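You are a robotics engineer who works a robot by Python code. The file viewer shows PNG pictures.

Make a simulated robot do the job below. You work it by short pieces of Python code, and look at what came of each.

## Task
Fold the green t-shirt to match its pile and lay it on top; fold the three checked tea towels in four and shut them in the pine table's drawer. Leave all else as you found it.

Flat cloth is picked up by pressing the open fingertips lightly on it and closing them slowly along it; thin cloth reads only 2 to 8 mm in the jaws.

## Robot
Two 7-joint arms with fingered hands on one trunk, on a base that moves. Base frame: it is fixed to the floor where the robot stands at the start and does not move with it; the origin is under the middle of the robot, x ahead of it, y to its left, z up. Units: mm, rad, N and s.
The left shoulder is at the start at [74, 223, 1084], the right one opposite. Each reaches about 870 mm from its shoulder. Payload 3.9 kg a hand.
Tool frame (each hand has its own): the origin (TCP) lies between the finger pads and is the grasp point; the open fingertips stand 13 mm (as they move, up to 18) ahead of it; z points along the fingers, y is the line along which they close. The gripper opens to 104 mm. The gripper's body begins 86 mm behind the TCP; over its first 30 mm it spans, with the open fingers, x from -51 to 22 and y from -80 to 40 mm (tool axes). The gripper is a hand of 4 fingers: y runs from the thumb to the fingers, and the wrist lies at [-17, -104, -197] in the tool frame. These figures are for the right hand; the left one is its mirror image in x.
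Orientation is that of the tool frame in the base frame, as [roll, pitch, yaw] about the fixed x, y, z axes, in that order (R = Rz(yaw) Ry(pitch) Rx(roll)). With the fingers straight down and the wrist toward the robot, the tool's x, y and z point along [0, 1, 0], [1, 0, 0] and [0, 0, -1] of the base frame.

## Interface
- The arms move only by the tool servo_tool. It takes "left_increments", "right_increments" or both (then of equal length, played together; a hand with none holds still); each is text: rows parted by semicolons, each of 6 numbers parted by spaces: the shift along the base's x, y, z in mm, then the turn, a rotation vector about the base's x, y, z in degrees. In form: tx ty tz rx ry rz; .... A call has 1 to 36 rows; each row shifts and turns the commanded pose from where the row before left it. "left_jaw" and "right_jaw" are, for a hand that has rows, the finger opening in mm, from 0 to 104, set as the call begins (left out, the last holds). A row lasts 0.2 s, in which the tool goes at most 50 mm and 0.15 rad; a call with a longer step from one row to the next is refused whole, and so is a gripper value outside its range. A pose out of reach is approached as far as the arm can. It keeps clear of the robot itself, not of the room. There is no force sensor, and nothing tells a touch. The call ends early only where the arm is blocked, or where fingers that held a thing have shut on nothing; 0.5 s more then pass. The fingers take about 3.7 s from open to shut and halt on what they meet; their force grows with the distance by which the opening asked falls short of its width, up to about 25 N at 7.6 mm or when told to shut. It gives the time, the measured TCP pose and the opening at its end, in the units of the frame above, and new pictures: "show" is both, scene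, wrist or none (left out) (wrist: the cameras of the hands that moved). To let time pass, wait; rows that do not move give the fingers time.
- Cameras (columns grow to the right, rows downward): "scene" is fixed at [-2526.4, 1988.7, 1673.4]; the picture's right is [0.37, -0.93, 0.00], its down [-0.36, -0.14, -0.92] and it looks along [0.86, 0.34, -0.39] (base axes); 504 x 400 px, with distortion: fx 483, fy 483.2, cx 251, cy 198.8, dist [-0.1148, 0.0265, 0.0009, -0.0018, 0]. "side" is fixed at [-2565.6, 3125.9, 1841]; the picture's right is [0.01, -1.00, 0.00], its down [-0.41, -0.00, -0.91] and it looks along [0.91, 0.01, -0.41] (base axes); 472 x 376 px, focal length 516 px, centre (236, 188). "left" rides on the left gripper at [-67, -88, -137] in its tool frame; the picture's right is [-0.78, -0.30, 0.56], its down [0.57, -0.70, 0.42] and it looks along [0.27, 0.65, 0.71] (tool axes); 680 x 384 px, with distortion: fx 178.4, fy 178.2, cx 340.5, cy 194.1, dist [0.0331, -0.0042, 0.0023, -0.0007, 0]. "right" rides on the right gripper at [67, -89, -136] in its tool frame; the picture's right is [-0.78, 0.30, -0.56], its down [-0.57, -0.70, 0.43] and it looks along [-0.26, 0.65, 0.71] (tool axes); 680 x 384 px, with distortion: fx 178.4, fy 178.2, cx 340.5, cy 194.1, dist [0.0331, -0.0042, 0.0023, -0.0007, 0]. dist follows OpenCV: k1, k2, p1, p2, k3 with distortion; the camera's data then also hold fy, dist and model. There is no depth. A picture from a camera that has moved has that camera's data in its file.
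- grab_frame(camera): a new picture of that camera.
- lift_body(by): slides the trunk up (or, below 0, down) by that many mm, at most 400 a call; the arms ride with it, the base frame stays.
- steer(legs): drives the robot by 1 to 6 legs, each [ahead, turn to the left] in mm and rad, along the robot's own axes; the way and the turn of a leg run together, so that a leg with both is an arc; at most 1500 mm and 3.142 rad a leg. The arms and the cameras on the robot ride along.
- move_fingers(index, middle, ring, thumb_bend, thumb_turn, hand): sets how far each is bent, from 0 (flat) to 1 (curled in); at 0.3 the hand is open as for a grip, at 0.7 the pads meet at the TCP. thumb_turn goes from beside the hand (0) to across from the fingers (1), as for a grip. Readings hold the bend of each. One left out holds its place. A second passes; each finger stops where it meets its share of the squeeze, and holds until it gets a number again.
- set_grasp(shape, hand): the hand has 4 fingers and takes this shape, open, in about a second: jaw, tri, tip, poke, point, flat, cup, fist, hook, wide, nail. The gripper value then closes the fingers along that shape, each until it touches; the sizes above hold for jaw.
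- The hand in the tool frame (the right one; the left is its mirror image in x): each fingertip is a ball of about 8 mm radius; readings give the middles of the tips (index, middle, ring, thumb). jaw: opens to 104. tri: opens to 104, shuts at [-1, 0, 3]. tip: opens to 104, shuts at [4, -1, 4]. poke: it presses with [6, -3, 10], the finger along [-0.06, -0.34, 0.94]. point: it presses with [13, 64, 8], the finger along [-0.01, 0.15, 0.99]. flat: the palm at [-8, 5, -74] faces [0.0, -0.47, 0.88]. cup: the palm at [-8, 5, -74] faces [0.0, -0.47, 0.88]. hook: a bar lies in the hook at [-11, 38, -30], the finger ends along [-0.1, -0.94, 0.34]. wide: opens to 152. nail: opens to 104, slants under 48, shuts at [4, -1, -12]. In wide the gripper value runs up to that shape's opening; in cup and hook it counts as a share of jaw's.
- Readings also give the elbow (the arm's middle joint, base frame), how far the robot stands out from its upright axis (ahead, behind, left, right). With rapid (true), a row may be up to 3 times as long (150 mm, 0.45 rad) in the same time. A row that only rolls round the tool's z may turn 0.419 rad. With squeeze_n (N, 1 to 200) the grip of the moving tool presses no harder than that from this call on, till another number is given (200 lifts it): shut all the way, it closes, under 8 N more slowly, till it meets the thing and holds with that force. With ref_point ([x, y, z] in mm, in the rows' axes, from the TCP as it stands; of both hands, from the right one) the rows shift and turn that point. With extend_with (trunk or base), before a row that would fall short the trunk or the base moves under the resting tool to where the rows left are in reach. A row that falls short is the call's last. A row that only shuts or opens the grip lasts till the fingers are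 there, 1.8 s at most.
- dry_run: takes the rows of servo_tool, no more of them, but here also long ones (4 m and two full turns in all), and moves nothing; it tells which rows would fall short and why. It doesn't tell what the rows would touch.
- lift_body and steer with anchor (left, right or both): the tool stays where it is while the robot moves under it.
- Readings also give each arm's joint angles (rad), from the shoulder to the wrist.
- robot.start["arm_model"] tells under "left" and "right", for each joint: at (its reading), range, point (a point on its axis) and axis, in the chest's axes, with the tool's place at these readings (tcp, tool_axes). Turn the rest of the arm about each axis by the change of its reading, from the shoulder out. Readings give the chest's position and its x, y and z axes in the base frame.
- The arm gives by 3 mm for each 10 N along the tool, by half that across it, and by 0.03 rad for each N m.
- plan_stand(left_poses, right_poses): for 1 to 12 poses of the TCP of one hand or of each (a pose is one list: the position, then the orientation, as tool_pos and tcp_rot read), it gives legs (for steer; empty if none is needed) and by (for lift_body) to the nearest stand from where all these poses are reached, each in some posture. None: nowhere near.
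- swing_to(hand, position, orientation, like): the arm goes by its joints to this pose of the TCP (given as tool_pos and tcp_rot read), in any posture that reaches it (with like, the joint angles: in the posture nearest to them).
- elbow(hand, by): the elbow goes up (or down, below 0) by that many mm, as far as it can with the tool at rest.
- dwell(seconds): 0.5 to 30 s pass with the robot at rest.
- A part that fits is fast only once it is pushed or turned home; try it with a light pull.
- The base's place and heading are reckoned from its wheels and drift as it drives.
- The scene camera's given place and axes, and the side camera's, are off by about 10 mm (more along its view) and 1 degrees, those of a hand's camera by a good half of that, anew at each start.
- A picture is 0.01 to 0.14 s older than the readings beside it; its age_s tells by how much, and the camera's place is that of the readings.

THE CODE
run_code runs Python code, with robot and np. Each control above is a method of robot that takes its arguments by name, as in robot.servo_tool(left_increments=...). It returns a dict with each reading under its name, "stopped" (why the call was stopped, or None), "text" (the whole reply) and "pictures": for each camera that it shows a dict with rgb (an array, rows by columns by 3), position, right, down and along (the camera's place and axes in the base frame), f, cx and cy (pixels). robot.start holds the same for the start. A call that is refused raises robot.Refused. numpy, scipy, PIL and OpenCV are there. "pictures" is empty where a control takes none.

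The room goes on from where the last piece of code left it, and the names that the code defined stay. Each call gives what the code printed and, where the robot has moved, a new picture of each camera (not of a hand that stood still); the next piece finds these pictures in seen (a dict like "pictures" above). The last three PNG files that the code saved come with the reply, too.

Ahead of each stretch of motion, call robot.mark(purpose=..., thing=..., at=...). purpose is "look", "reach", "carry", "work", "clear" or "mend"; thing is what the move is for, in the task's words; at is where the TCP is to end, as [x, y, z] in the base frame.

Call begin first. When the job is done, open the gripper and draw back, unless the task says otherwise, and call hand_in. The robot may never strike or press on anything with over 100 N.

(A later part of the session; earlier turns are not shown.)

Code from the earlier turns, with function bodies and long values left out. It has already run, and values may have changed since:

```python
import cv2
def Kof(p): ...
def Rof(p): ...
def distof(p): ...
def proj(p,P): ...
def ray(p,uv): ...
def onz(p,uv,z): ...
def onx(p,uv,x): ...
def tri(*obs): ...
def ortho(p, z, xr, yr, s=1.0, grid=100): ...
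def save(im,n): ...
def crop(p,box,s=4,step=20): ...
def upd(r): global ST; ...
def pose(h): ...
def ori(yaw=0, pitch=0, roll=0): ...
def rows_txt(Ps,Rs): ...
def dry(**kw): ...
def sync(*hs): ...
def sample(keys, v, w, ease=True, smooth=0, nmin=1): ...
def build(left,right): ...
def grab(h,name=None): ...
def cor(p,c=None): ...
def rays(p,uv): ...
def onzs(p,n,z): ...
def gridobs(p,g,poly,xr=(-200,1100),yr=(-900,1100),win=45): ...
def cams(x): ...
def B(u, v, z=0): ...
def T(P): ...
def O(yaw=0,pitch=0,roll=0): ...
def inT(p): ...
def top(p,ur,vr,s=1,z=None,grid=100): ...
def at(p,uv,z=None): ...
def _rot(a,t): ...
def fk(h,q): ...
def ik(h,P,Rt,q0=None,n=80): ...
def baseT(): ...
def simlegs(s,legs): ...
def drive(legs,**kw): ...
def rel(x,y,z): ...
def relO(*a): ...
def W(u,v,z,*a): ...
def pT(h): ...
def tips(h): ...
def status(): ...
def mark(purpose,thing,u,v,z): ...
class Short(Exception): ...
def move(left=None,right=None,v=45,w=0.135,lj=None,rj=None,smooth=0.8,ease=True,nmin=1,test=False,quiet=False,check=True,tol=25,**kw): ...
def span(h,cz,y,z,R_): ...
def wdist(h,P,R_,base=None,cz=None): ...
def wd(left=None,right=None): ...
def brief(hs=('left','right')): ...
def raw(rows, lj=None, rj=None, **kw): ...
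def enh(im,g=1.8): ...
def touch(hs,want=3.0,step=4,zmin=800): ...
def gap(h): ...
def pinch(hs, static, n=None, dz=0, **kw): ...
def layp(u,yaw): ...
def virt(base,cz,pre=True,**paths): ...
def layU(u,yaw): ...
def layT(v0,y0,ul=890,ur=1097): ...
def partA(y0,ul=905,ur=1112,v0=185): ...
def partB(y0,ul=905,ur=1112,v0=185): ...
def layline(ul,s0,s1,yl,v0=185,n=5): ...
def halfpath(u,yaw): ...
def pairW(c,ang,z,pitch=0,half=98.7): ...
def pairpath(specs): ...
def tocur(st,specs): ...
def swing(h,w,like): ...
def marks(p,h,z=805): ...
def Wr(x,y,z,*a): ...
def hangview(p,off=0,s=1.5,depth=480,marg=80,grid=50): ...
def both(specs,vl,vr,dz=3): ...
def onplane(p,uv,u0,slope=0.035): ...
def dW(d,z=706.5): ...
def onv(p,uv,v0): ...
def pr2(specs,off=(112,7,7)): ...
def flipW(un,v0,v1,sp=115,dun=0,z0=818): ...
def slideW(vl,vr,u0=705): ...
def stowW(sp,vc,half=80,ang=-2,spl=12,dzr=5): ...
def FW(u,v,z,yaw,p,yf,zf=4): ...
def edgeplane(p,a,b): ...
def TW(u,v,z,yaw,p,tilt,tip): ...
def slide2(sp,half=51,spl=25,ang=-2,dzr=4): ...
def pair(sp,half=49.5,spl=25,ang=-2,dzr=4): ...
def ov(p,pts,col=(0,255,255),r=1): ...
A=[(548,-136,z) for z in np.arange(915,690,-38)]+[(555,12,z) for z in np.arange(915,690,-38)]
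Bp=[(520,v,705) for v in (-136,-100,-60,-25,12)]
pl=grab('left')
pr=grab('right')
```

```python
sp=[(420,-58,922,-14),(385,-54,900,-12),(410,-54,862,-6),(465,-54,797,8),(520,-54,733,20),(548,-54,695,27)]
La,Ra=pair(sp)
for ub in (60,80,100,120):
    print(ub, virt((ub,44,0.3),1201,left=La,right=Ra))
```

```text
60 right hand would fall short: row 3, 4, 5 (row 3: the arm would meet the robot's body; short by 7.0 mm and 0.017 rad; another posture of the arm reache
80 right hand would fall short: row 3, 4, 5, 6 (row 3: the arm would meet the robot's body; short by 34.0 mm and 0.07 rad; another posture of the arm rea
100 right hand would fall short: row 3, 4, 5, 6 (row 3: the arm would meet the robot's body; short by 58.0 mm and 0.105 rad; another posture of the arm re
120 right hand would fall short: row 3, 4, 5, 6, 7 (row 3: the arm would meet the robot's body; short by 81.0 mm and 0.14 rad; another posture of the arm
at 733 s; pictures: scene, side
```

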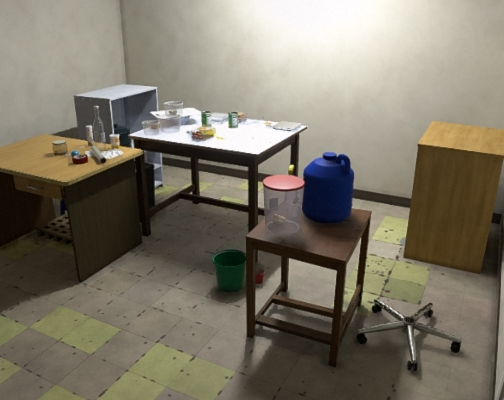

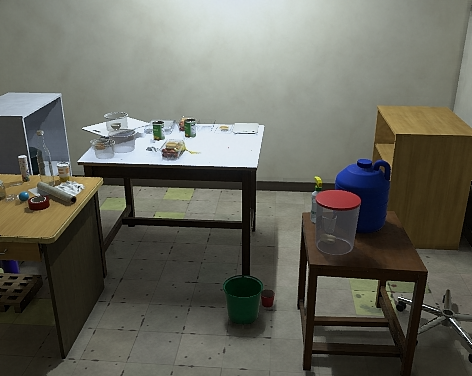

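```python
sp=[(430,-58,922,-14),(385,-54,900,-12),(410,-54,862,-6),(465,-54,797,8),(520,-54,733,20),(548,-54,695,27)]
La,Ra=pair(sp)
for b in ((100,44,0.3),(60,44,0.3),(30,44,0.3),(0,44,0.3),(60,44,-12),(30,44,-12),(0,44,-12)):
  for cz in (1201,1260):
    print(b,cz, virt(b,cz,pre=False,left=La,right=Ra))
status()
```

```text
(100, 44, 0.3) 1201 right hand would fall short: row 1, 2, 3, 4, 5 (row 1: joint 4, 6 at its end (1 is at the shoulder); short by 47.0 mm and 0.0 rad; another posture of 
(100, 44, 0.3) 1260 right hand would fall short: row 1, 2, 3 (row 1: the arm would meet the robot's body; short by 22.0 mm and 0.0 rad; another posture of the arm reaches
(60, 44, 0.3) 1201 right hand would fall short: row 2, 3 (row 2: the arm would meet the robot's body; short by 45.0 mm and 0.035 rad; another posture of the arm reaches 
(60, 44, 0.3) 1260 right hand would fall short: row 2 (row 2: the arm would meet the robot's body; short by 3.0 mm and 0.0 rad; another posture of the arm reaches the la
(30, 44, 0.3) 1201 right hand would fall short: row 2 (row 2: the arm would meet the robot's body; short by 8.0 mm and 0.0 rad; another posture of the arm reaches the la
(30, 44, 0.3) 1260 every row is in reach
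(0, 44, 0.3) 1201 every row is in reach
(0, 44, 0.3) 1260 every row is in reach
(60, 44, -12) 1201 every row is in reach
(60, 44, -12) 1260 every row is in reach
(30, 44, -12) 1201 every row is in reach
(30, 44, -12) 1260 every row is in reach
(0, 44, -12) 1201 every row is in reach
(0, 44, -12) 1260 every row is in reach
L T [560.5 -16.3 927. ] err [-1.2  0.2 -1. ] rerr 0.5 w 0.0 elb [385. 306. 953.] q [0.45, 0.24, -0.9, 2.19, 0.36, -1.8, 0.79]
   tips [[-6.7, 5.8, 4.2], [10.9, 5.8, 6.1], [30.0, 0.7, 1.6], [1.8, -8.3, 4.4]]
R T [ 556.8 -114.   931.6] err [-1.4  1.5 -0.4] rerr 0.5 w 0.0 elb [ 259. -212.  914.] q [-0.02, 0.15, -0.25, 2.48, 0.3, -1.99, 0.1]
   tips [[7.6, 3.8, 4.7], [-10.8, 3.6, 4.8], [-29.1, 1.2, 0.7], [-0.1, -12.2, 3.9]]
t 731.3 baseT [165.8  44.1] 0.3 chest z 1201.7
at 733 s; pictures: scene, side
```

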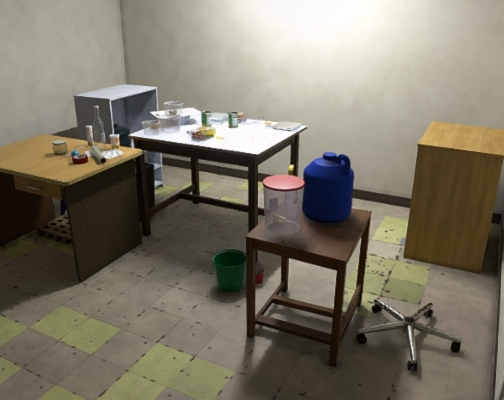

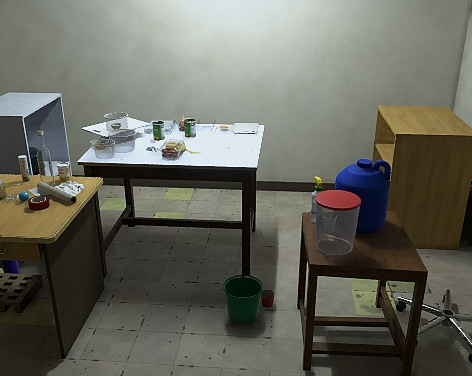

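```python
mark('carry','red checked tea towel',400,-66,928)
drive([[-160,0]])
status()
pl=grab('left'); pr=grab('right')
save(crop(pl,(200,60,600,384),3),'a.png'); save(crop(pr,(80,60,480,384),3),'b.png')
```

```text
steer None baseT [ 6.4 41.7] 0.5329182737048523 out [470.0, 240.0, 330.0, 320.0]
L T [401.2 -17.6 926.7] err [0. 0. 0.] rerr 0.0 w 0.0 elb [225. 305. 953.] q [0.45, 0.24, -0.9, 2.19, 0.36, -1.8, 0.79]
   tips [[-6.7, 5.8, 4.2], [10.9, 5.8, 6.1], [30.0, 0.7, 1.6], [1.8, -8.3, 4.4]]
R T [ 398.  -115.6  931.4] err [0. 0. 0.] rerr 0.0 w 0.0 elb [  99. -214.  914.] q [-0.02, 0.15, -0.25, 2.48, 0.3, -1.98, 0.1]
   tips [[7.6, 3.8, 4.7], [-10.8, 3.6, 4.8], [-29.1, 1.2, 0.7], [-0.1, -12.2, 3.9]]
t 735.4 baseT [ 6.4 41.7] 0.5 chest z 1201.6
at 735 s; pictures: scene, right, left, side, a.png, b.png
```

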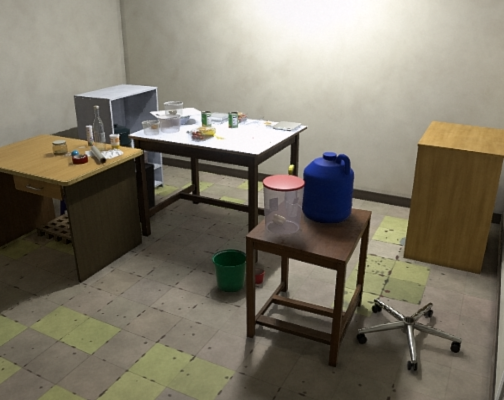

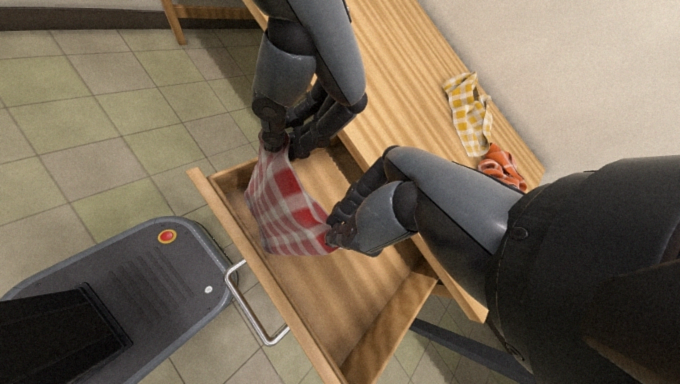

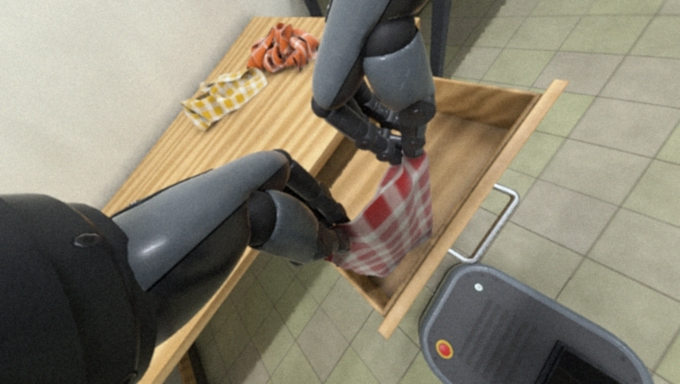

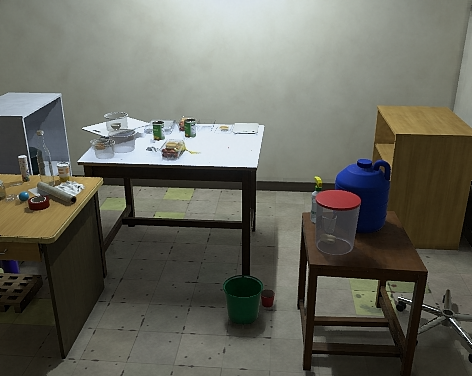

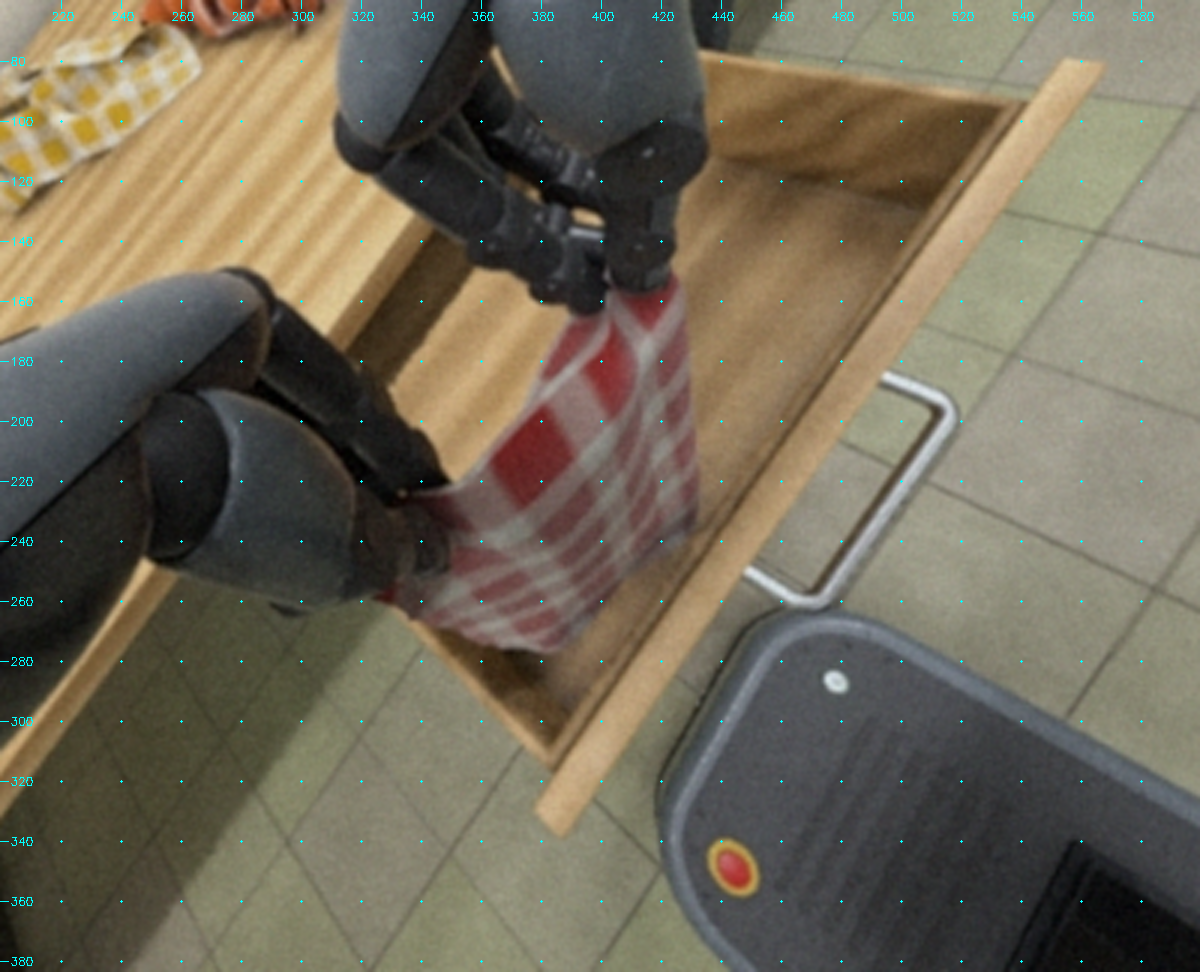

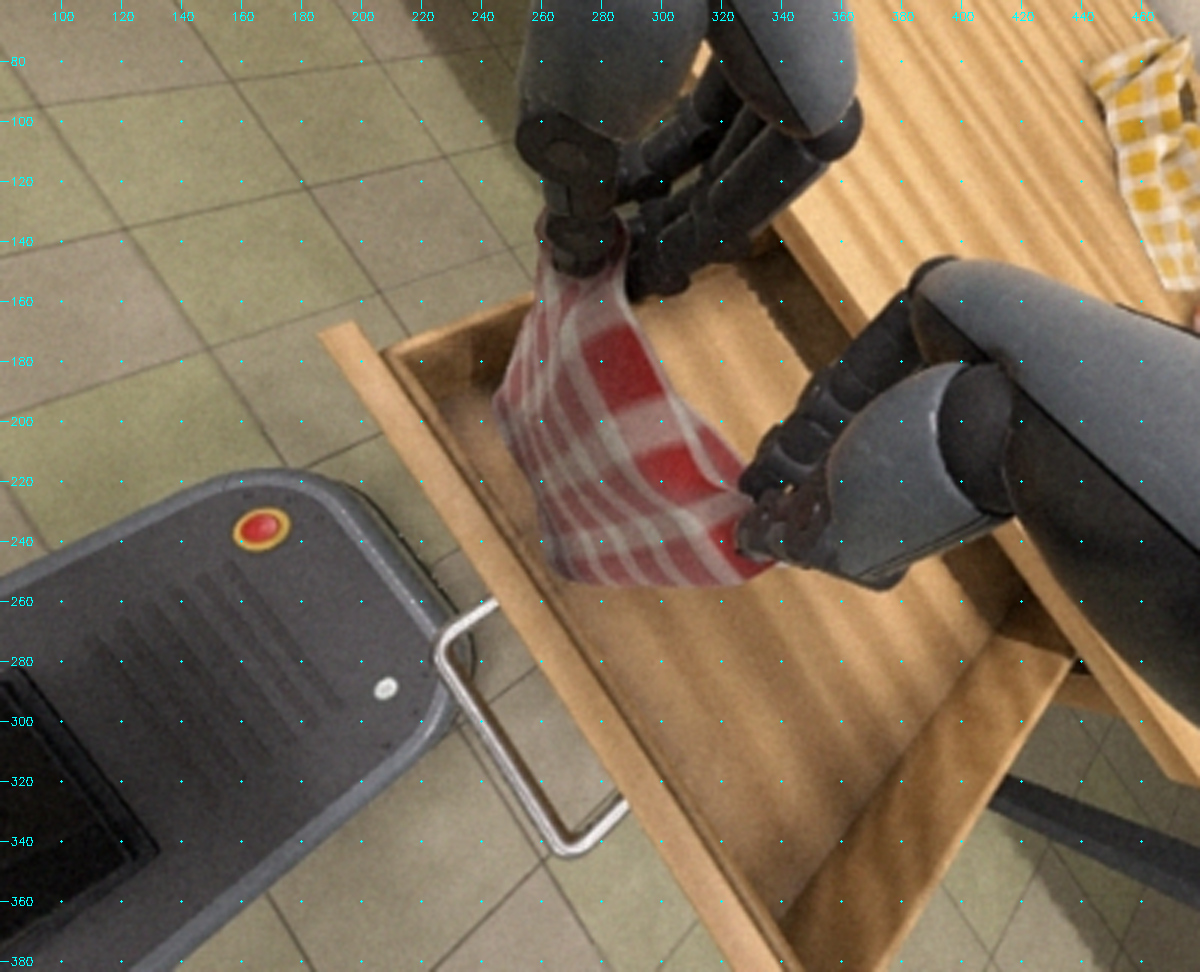

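```python
for nm,p,pts,z in (('back L',pl,[(331,188),(356,165)],665),('back R',pr,[(327,148),(350,184),(413,268)],665),('front top L',pl,[(384,311),(536,94)],758),('front top R',pr,[(211,177)],758),('floor corner L',pl,[(507,131)],665),('floor corner R',pr,[(223,191),(338,368)],665)):
    print(nm,[np.round(at(p,q,z)) for q in pts])
print(tri((inT(pl),(385,277)),(inT(pr),(245,193))), tri((inT(pl),(432,236)),(inT(pr),(267,253))))
save(top(pl,(280,760),(-420,100),1.6,z=665),'a.png'); save(top(pr,(280,760),(-420,100),1.6,z=665),'b.png')
```

```text
back L [array([610., -69., 665.]), array([ 584., -159.,  665.])]
back R [array([632.,  48., 665.]), array([620., -77., 665.]), array([ 619., -372.,  665.])]
front top L [array([342.,  55., 758.]), array([ 325., -362.,  758.])]
front top R [array([344.,  62., 758.])]
floor corner L [array([ 329., -360.,  665.])]
floor corner R [array([350.,  68., 665.]), array([ 332., -358.,  665.])]
(array([368.4,  14.4, 753.3]), array([2.1, 2.1])) (array([343.7, -91.9, 686.4]), array([2.7, 2.7]))
at 735 s; pictures: a.png, b.png
```

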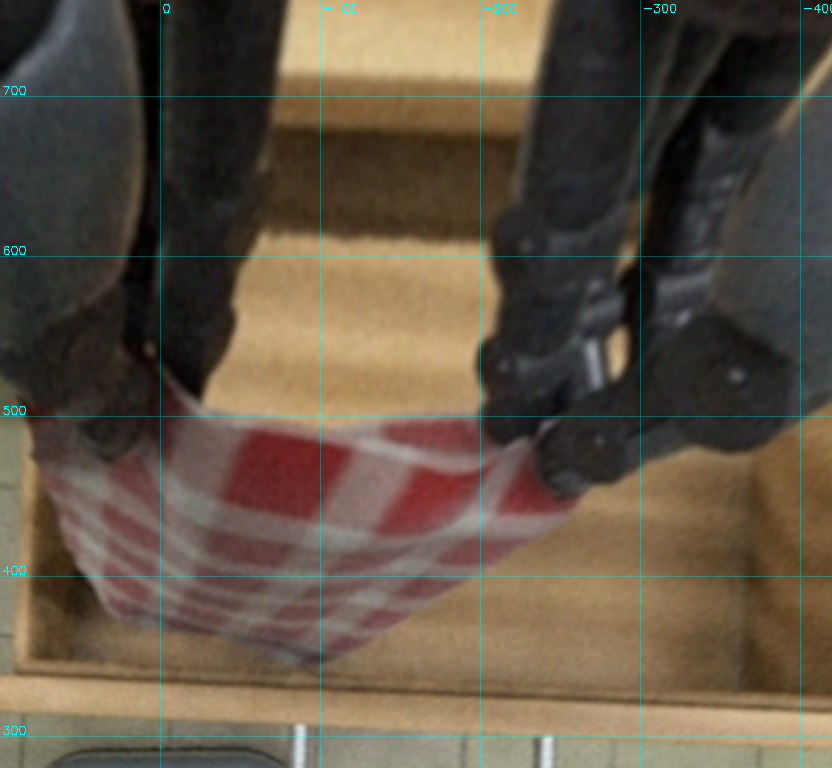

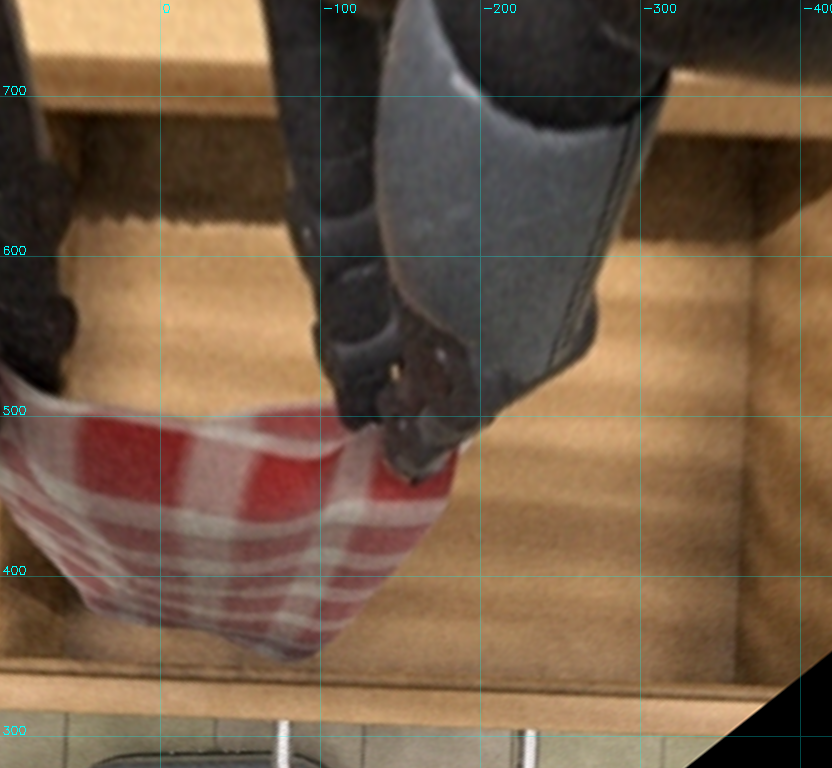

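```python
sp=[(403,-63,905,-13),(420,-60,868,-7),(468,-58,800,7),(518,-58,738,19)]
La,Ra=pair(sp)
mark('carry','red checked tea towel',546,-58,697)
move(left=La,right=Ra,v=20)
pl=grab('left'); pr=grab('right')
save(crop(pl,(200,60,600,384),3),'a.png'); save(crop(pr,(80,60,480,384),3),'b.png')
```

```text
L T [518.2  -9.5 739.1] err [-1.5 -1.   1.1] rerr 0.3 w 0.0 elb [177. 334. 937.] q [0.3, 0.33, -1.12, 1.57, -0.46, -0.83, 1.01]
   tips [[-6.7, 5.8, 4.2], [10.9, 5.8, 6.1], [29.8, 2.4, 1.0], [1.8, -8.3, 4.4]]
R T [ 515.1 -105.7  743. ] err [-1.1  1.7  1. ] rerr 0.3 w 0.0 elb [  26. -227.  920.] q [-0.26, 0.22, -0.4, 1.9, -0.0, -0.63, -0.02]
   tips [[7.6, 3.8, 4.7], [-10.8, 3.6, 4.8], [-29.1, 1.2, 0.7], [0.0, -11.2, 4.2]]
t 738.7 baseT [ 6.4 41.7] 0.5 chest z 1201.9
at 739 s; pictures: scene, right, left, side, a.png, b.png
```

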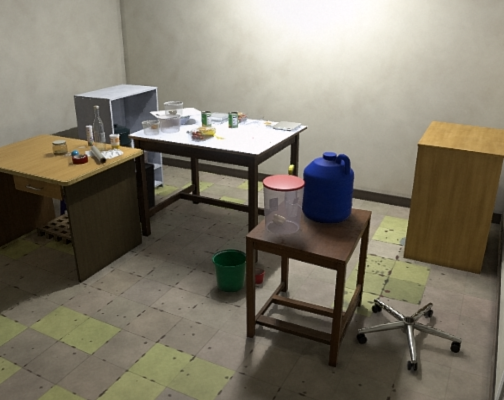

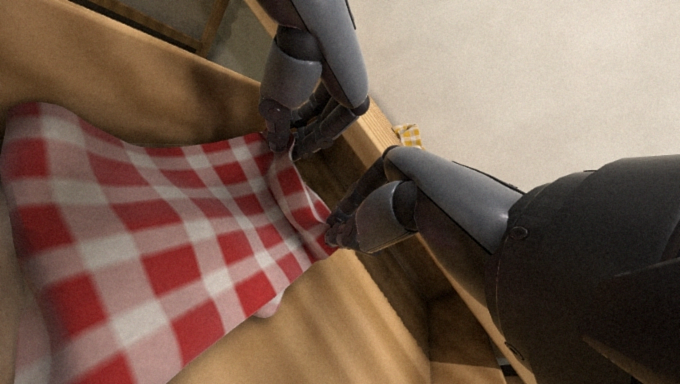

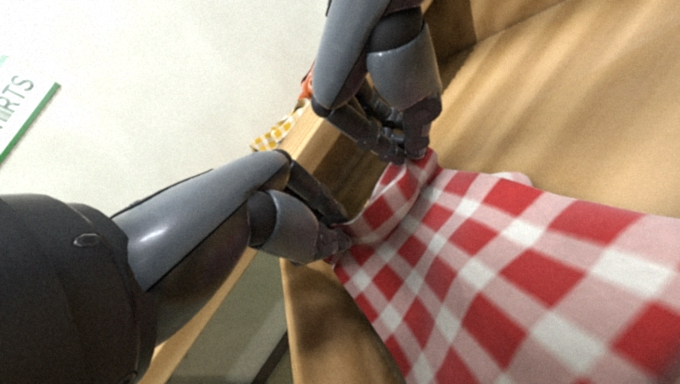

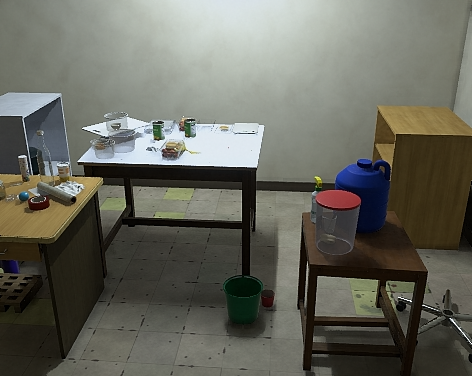

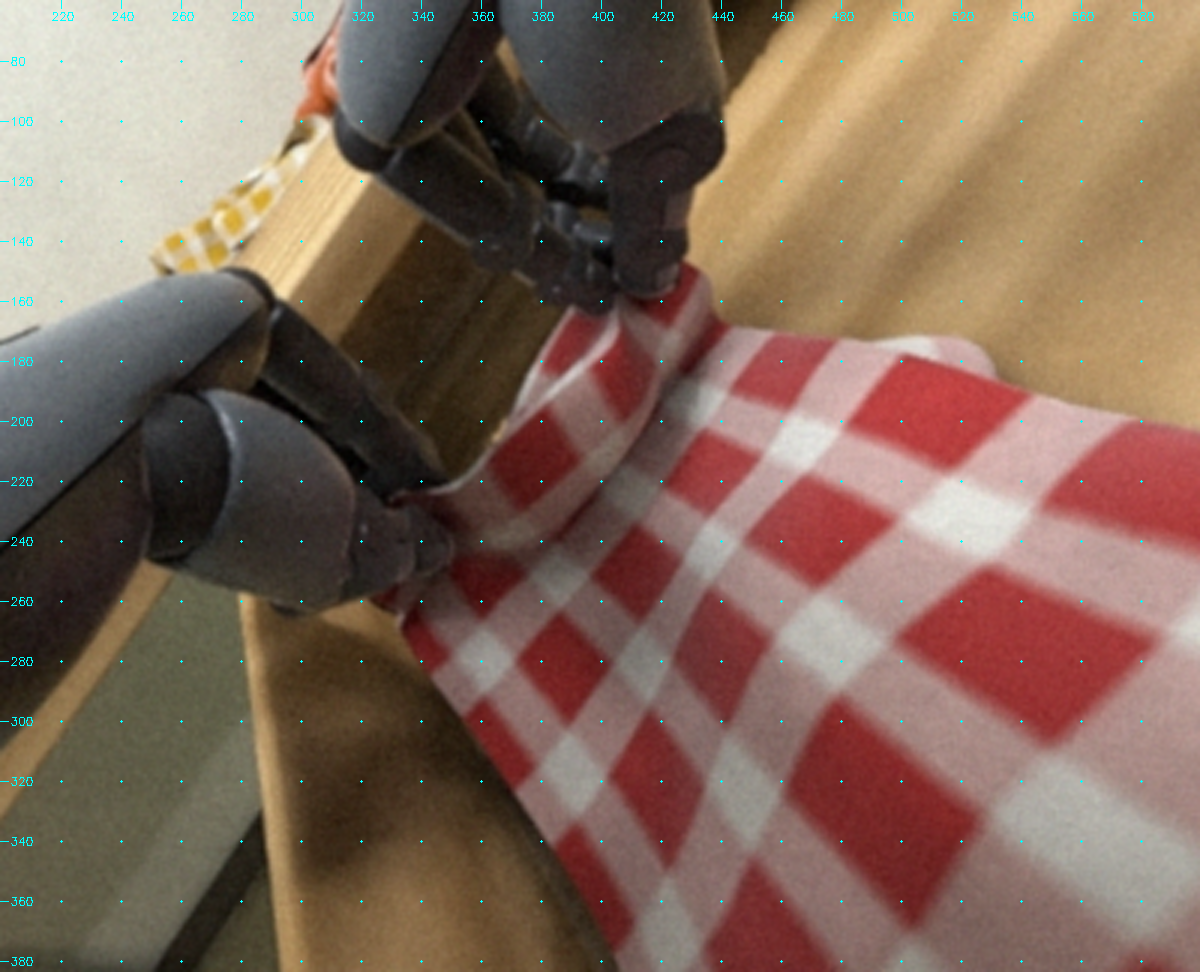

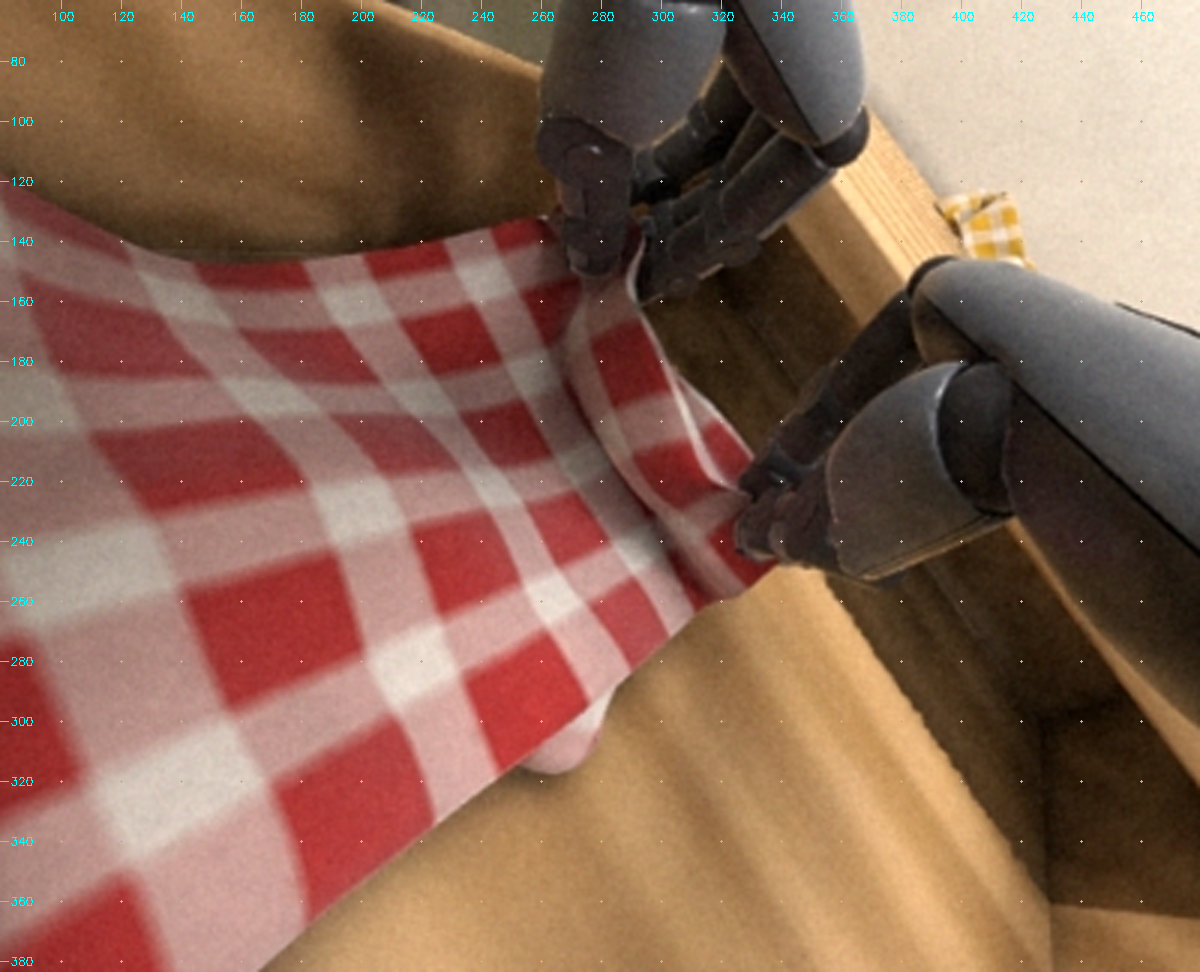

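```python
kr=tri((inT(pl),(313,104)),(inT(pr),(391,146))); kl=tri((inT(pl),(284,151)),(inT(pr),(367,104)))
print(kr,kl)
for h,k in(('right',kr[0]),('left',kl[0])):
    P,R_=pose(h); print(h, R_.inv().apply(B(*k)-P))
# table edge lines
print('edge top L',at(pl,(296,140),803),at(pl,(318,117),803),'bottom',at(pl,(310,173),775),at(pl,(338,140),775))
print('edge top R',at(pr,(360,120),803),at(pr,(383,150),803),'bottom',at(pr,(345,137),775),at(pr,(364,168),775),at(pr,(440,283),775))
print('back',at(pr,(428,300),665),at(pr,(455,290),758))
save(top(pl,(280,760),(-420,100),1.6,z=675),'a.png'); save(top(pr,(280,760),(-420,100),1.6,z=675),'b.png')
```

```text
(array([498.9, -76.6, 823. ]), array([1., 1.])) (array([504.2, -42.5, 823.6]), array([4., 4.]))
right [ 22.9  21.2 -80.8]
left [-22.9  27.3 -84.6]
edge top L [632.9 -73.3 803. ] [ 587.2 -102.   803. ] bottom [585.1 -45.  775. ] [567.2 -91.4 775. ]
edge top R [609.7 -18.9 803. ] [609.9 -67.6 803. ] bottom [606.4 -22.1 775. ] [588.2 -71.7 775. ] [ 551.1 -215.4  775. ]
back [ 741.1 -380.7  665. ] [ 636.7 -294.4  758. ]
at 739 s; pictures: a.png, b.png
```

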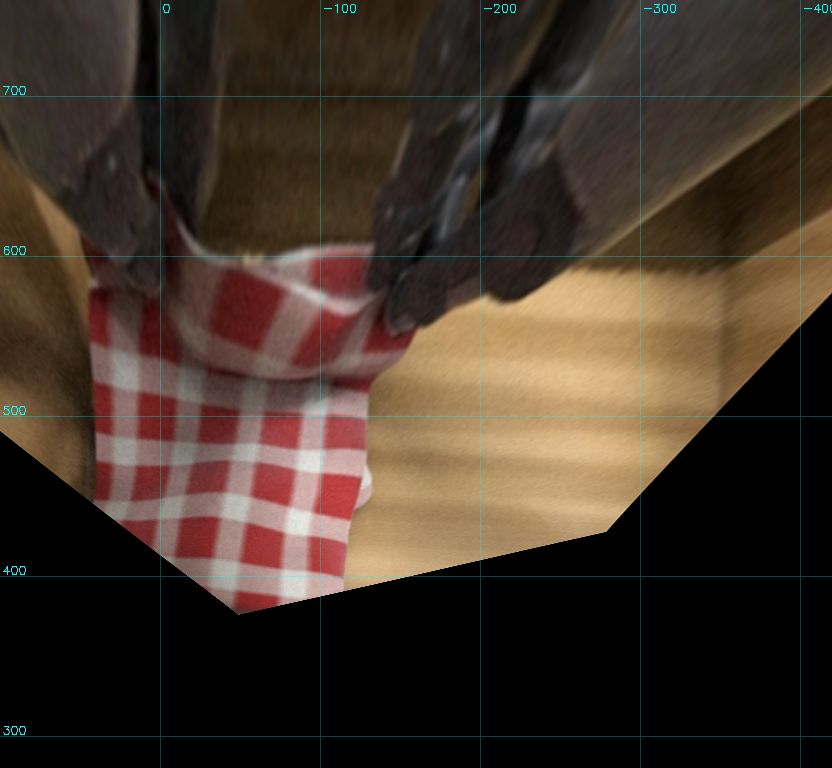

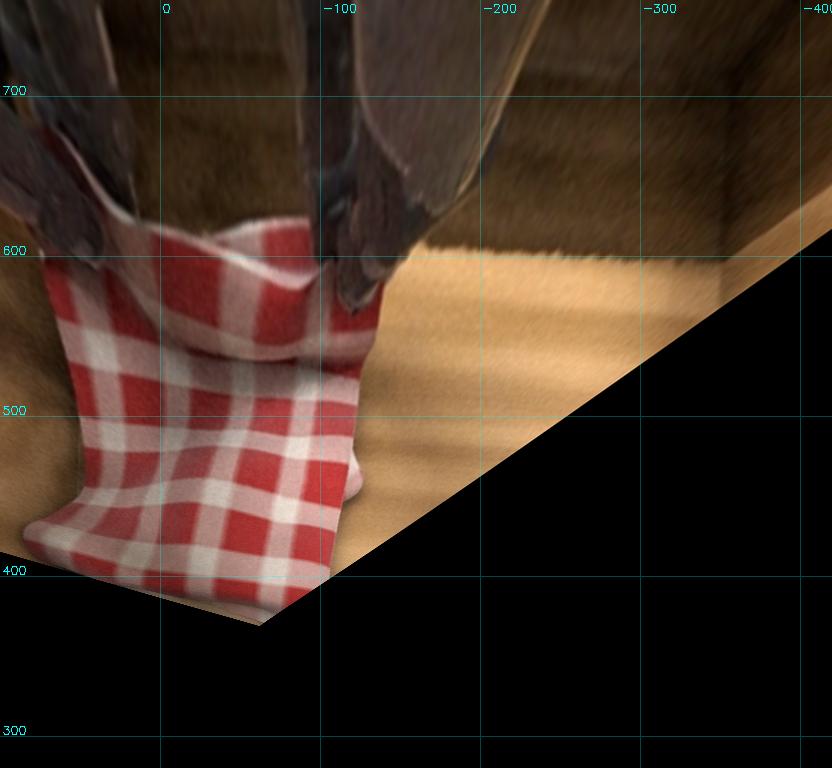

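```python
sp=[(540,-58,712,23),(554,-58,697,25)]
La,Ra=pair(sp)
move(left=La,right=Ra,v=12)
pl=grab('left'); pr=grab('right')
save(crop(pl,(0,0,680,384),2),'a.png'); save(crop(pr,(0,0,680,384),2),'b.png')
```

```text
L T [555.1 -10.  700.1] err [-0.6 -1.5  3.1] rerr 0.3 w 0.0 elb [184. 308. 934.] q [0.32, 0.24, -1.08, 1.26, -0.75, -0.62, 1.25]
   tips [[-6.7, 5.8, 4.2], [10.9, 5.8, 6.1], [29.8, 2.4, 1.0], [1.8, -8.3, 4.4]]
R T [ 551.1 -105.6  702.2] err [-1.2  1.9  1.2] rerr 0.3 w 0.0 elb [  52. -218.  915.] q [-0.18, 0.18, -0.39, 1.63, -0.08, -0.35, 0.03]
   tips [[6.6, 2.9, 3.8], [-10.8, 3.6, 4.8], [-29.1, 1.2, 0.7], [0.0, -11.2, 4.2]]
t 740.4 baseT [ 6.4 41.7] 0.5 chest z 1201.7
at 740 s; pictures: scene, right, left, side, a.png, b.png
```

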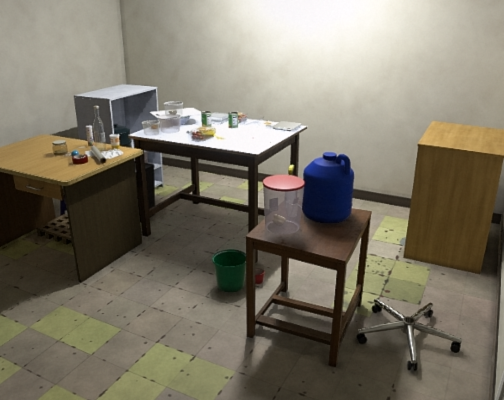

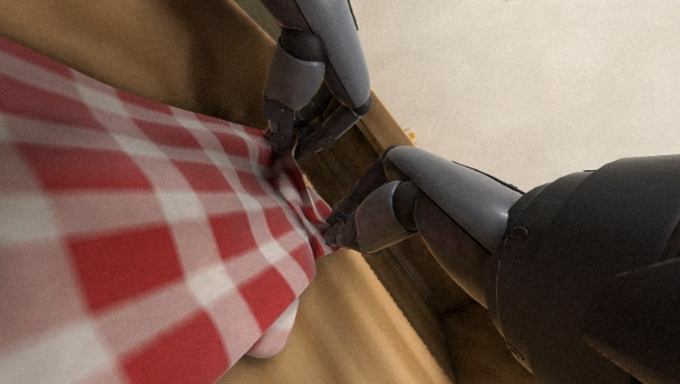

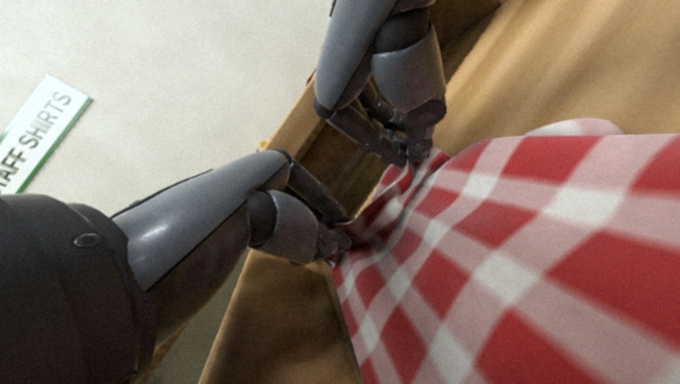

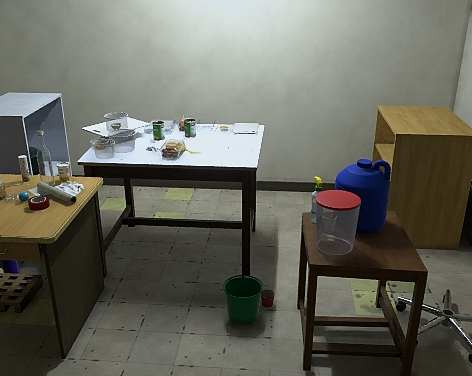

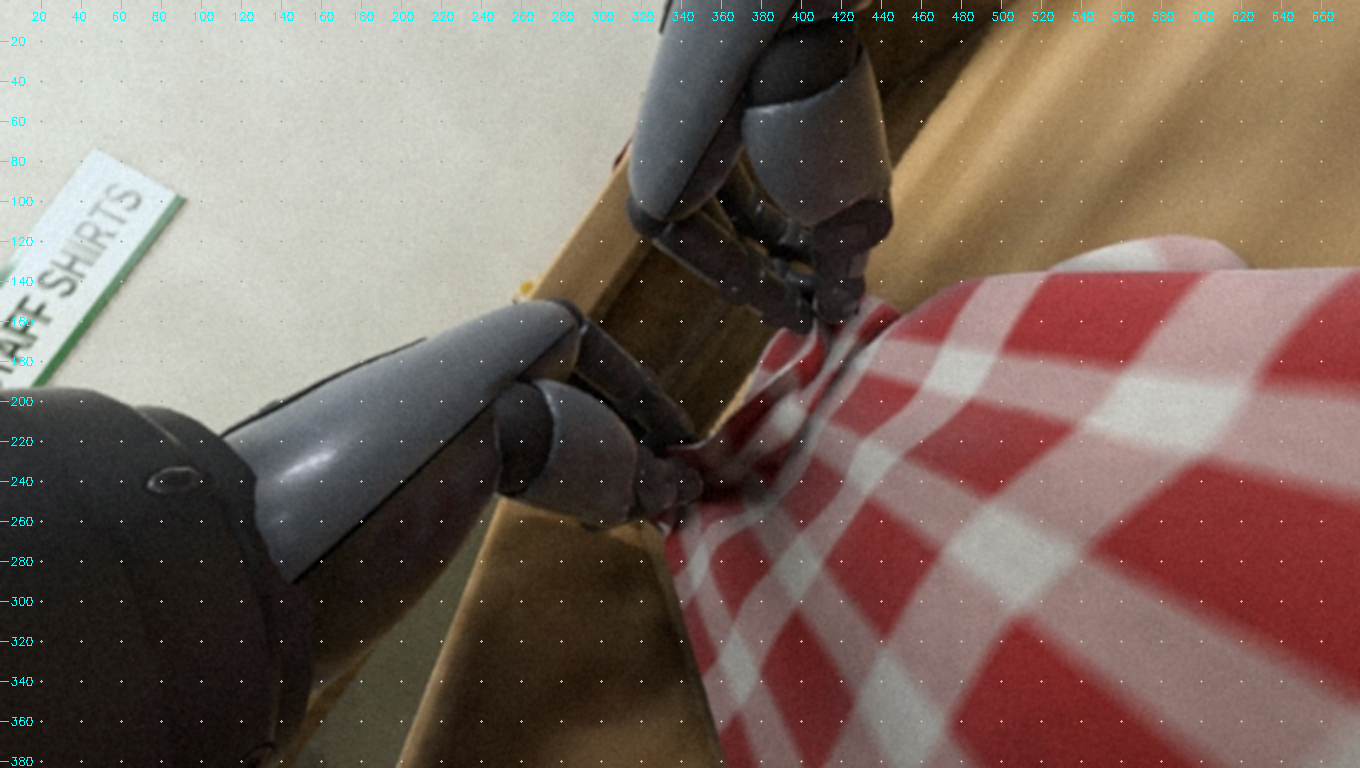

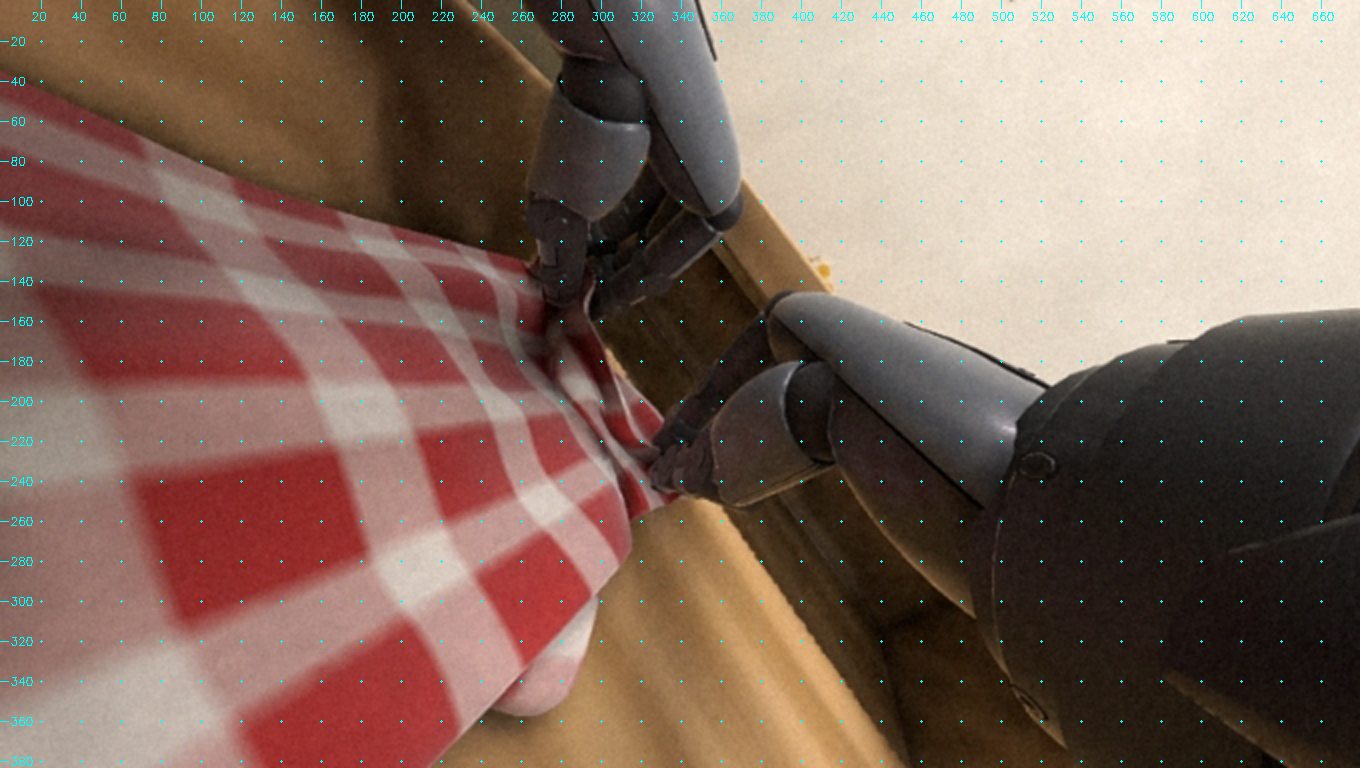

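```python
ims=[]
for z in (680,700,720):
    a=top(pl,(380,600),(-170,70),1.8,z=z,grid=50); b=top(pr,(380,600),(-170,70),1.8,z=z,grid=50)
    a=np.array(a); b=np.array(b)
    ims.append(np.vstack([a,b]))
save(np.hstack(ims),'a.png')
print(inT(pl)['position'],inT(pr)['position'])
```

```text
[406.7 -33.1 777. ] [396.4 -84.  779. ]
at 740 s; pictures: a.png
```

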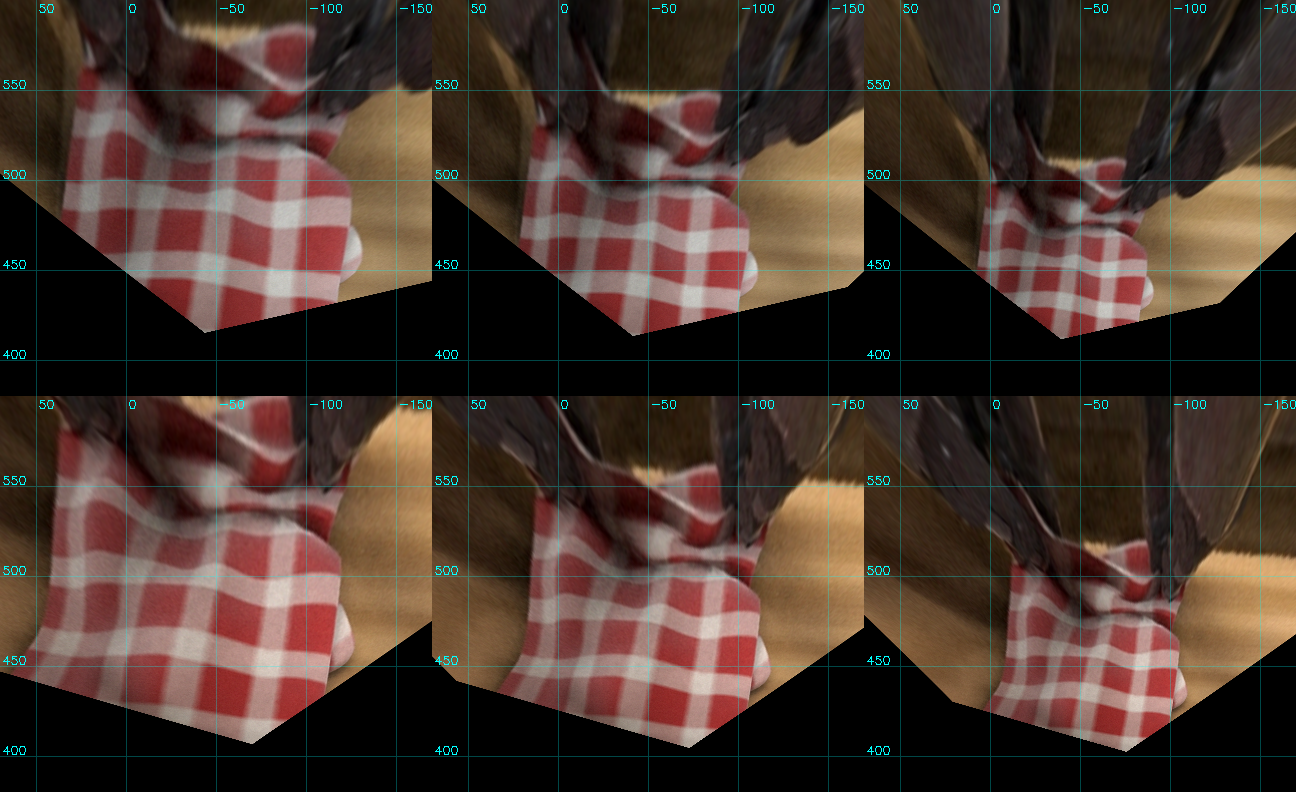

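```python
mark('clear','red checked tea towel',490,-58,800)
raw({'left':[(-1,0,0)]*4,'right':[(-1,0,0)]*4},lj=22,rj=22)
sp=[(534,-58,733,24),(490,-58,800,8)]
La,Ra=pair(sp)
move(left=La,right=Ra,v=[14,25])
pl=grab('left'); pr=grab('right')
save(top(pl,(280,700),(-250,100),2,z=682,grid=50),'a.png'); save(top(pr,(280,700),(-250,100),2,z=682,grid=50),'b.png')
```

```text
L T [491.   -8.2 800.6] err [-0.7  0.3  0.6] rerr 0.4 w 23.8 elb [194. 346. 947.] q [0.35, 0.38, -1.08, 1.86, -0.09, -1.13, 0.81]
   tips [[-7.5, 18.0, 3.7], [10.9, 19.6, 3.1], [31.1, 19.4, -0.4], [0.4, -19.7, 2.6]]
R T [ 487.1 -107.5  804.3] err [-1.2 -0.1  0.3] rerr 0.2 w 23.2 elb [  43. -265.  927.] q [-0.2, 0.35, -0.42, 2.14, 0.11, -1.04, 0.11]
   tips [[7.2, 18.9, 5.0], [-10.7, 19.7, 4.6], [-31.6, 19.5, 0.0], [0.0, -20.8, 3.8]]
t 743.6 baseT [ 6.4 41.7] 0.5 chest z 1201.7
at 744 s; pictures: scene, right, left, side, a.png, b.png
```

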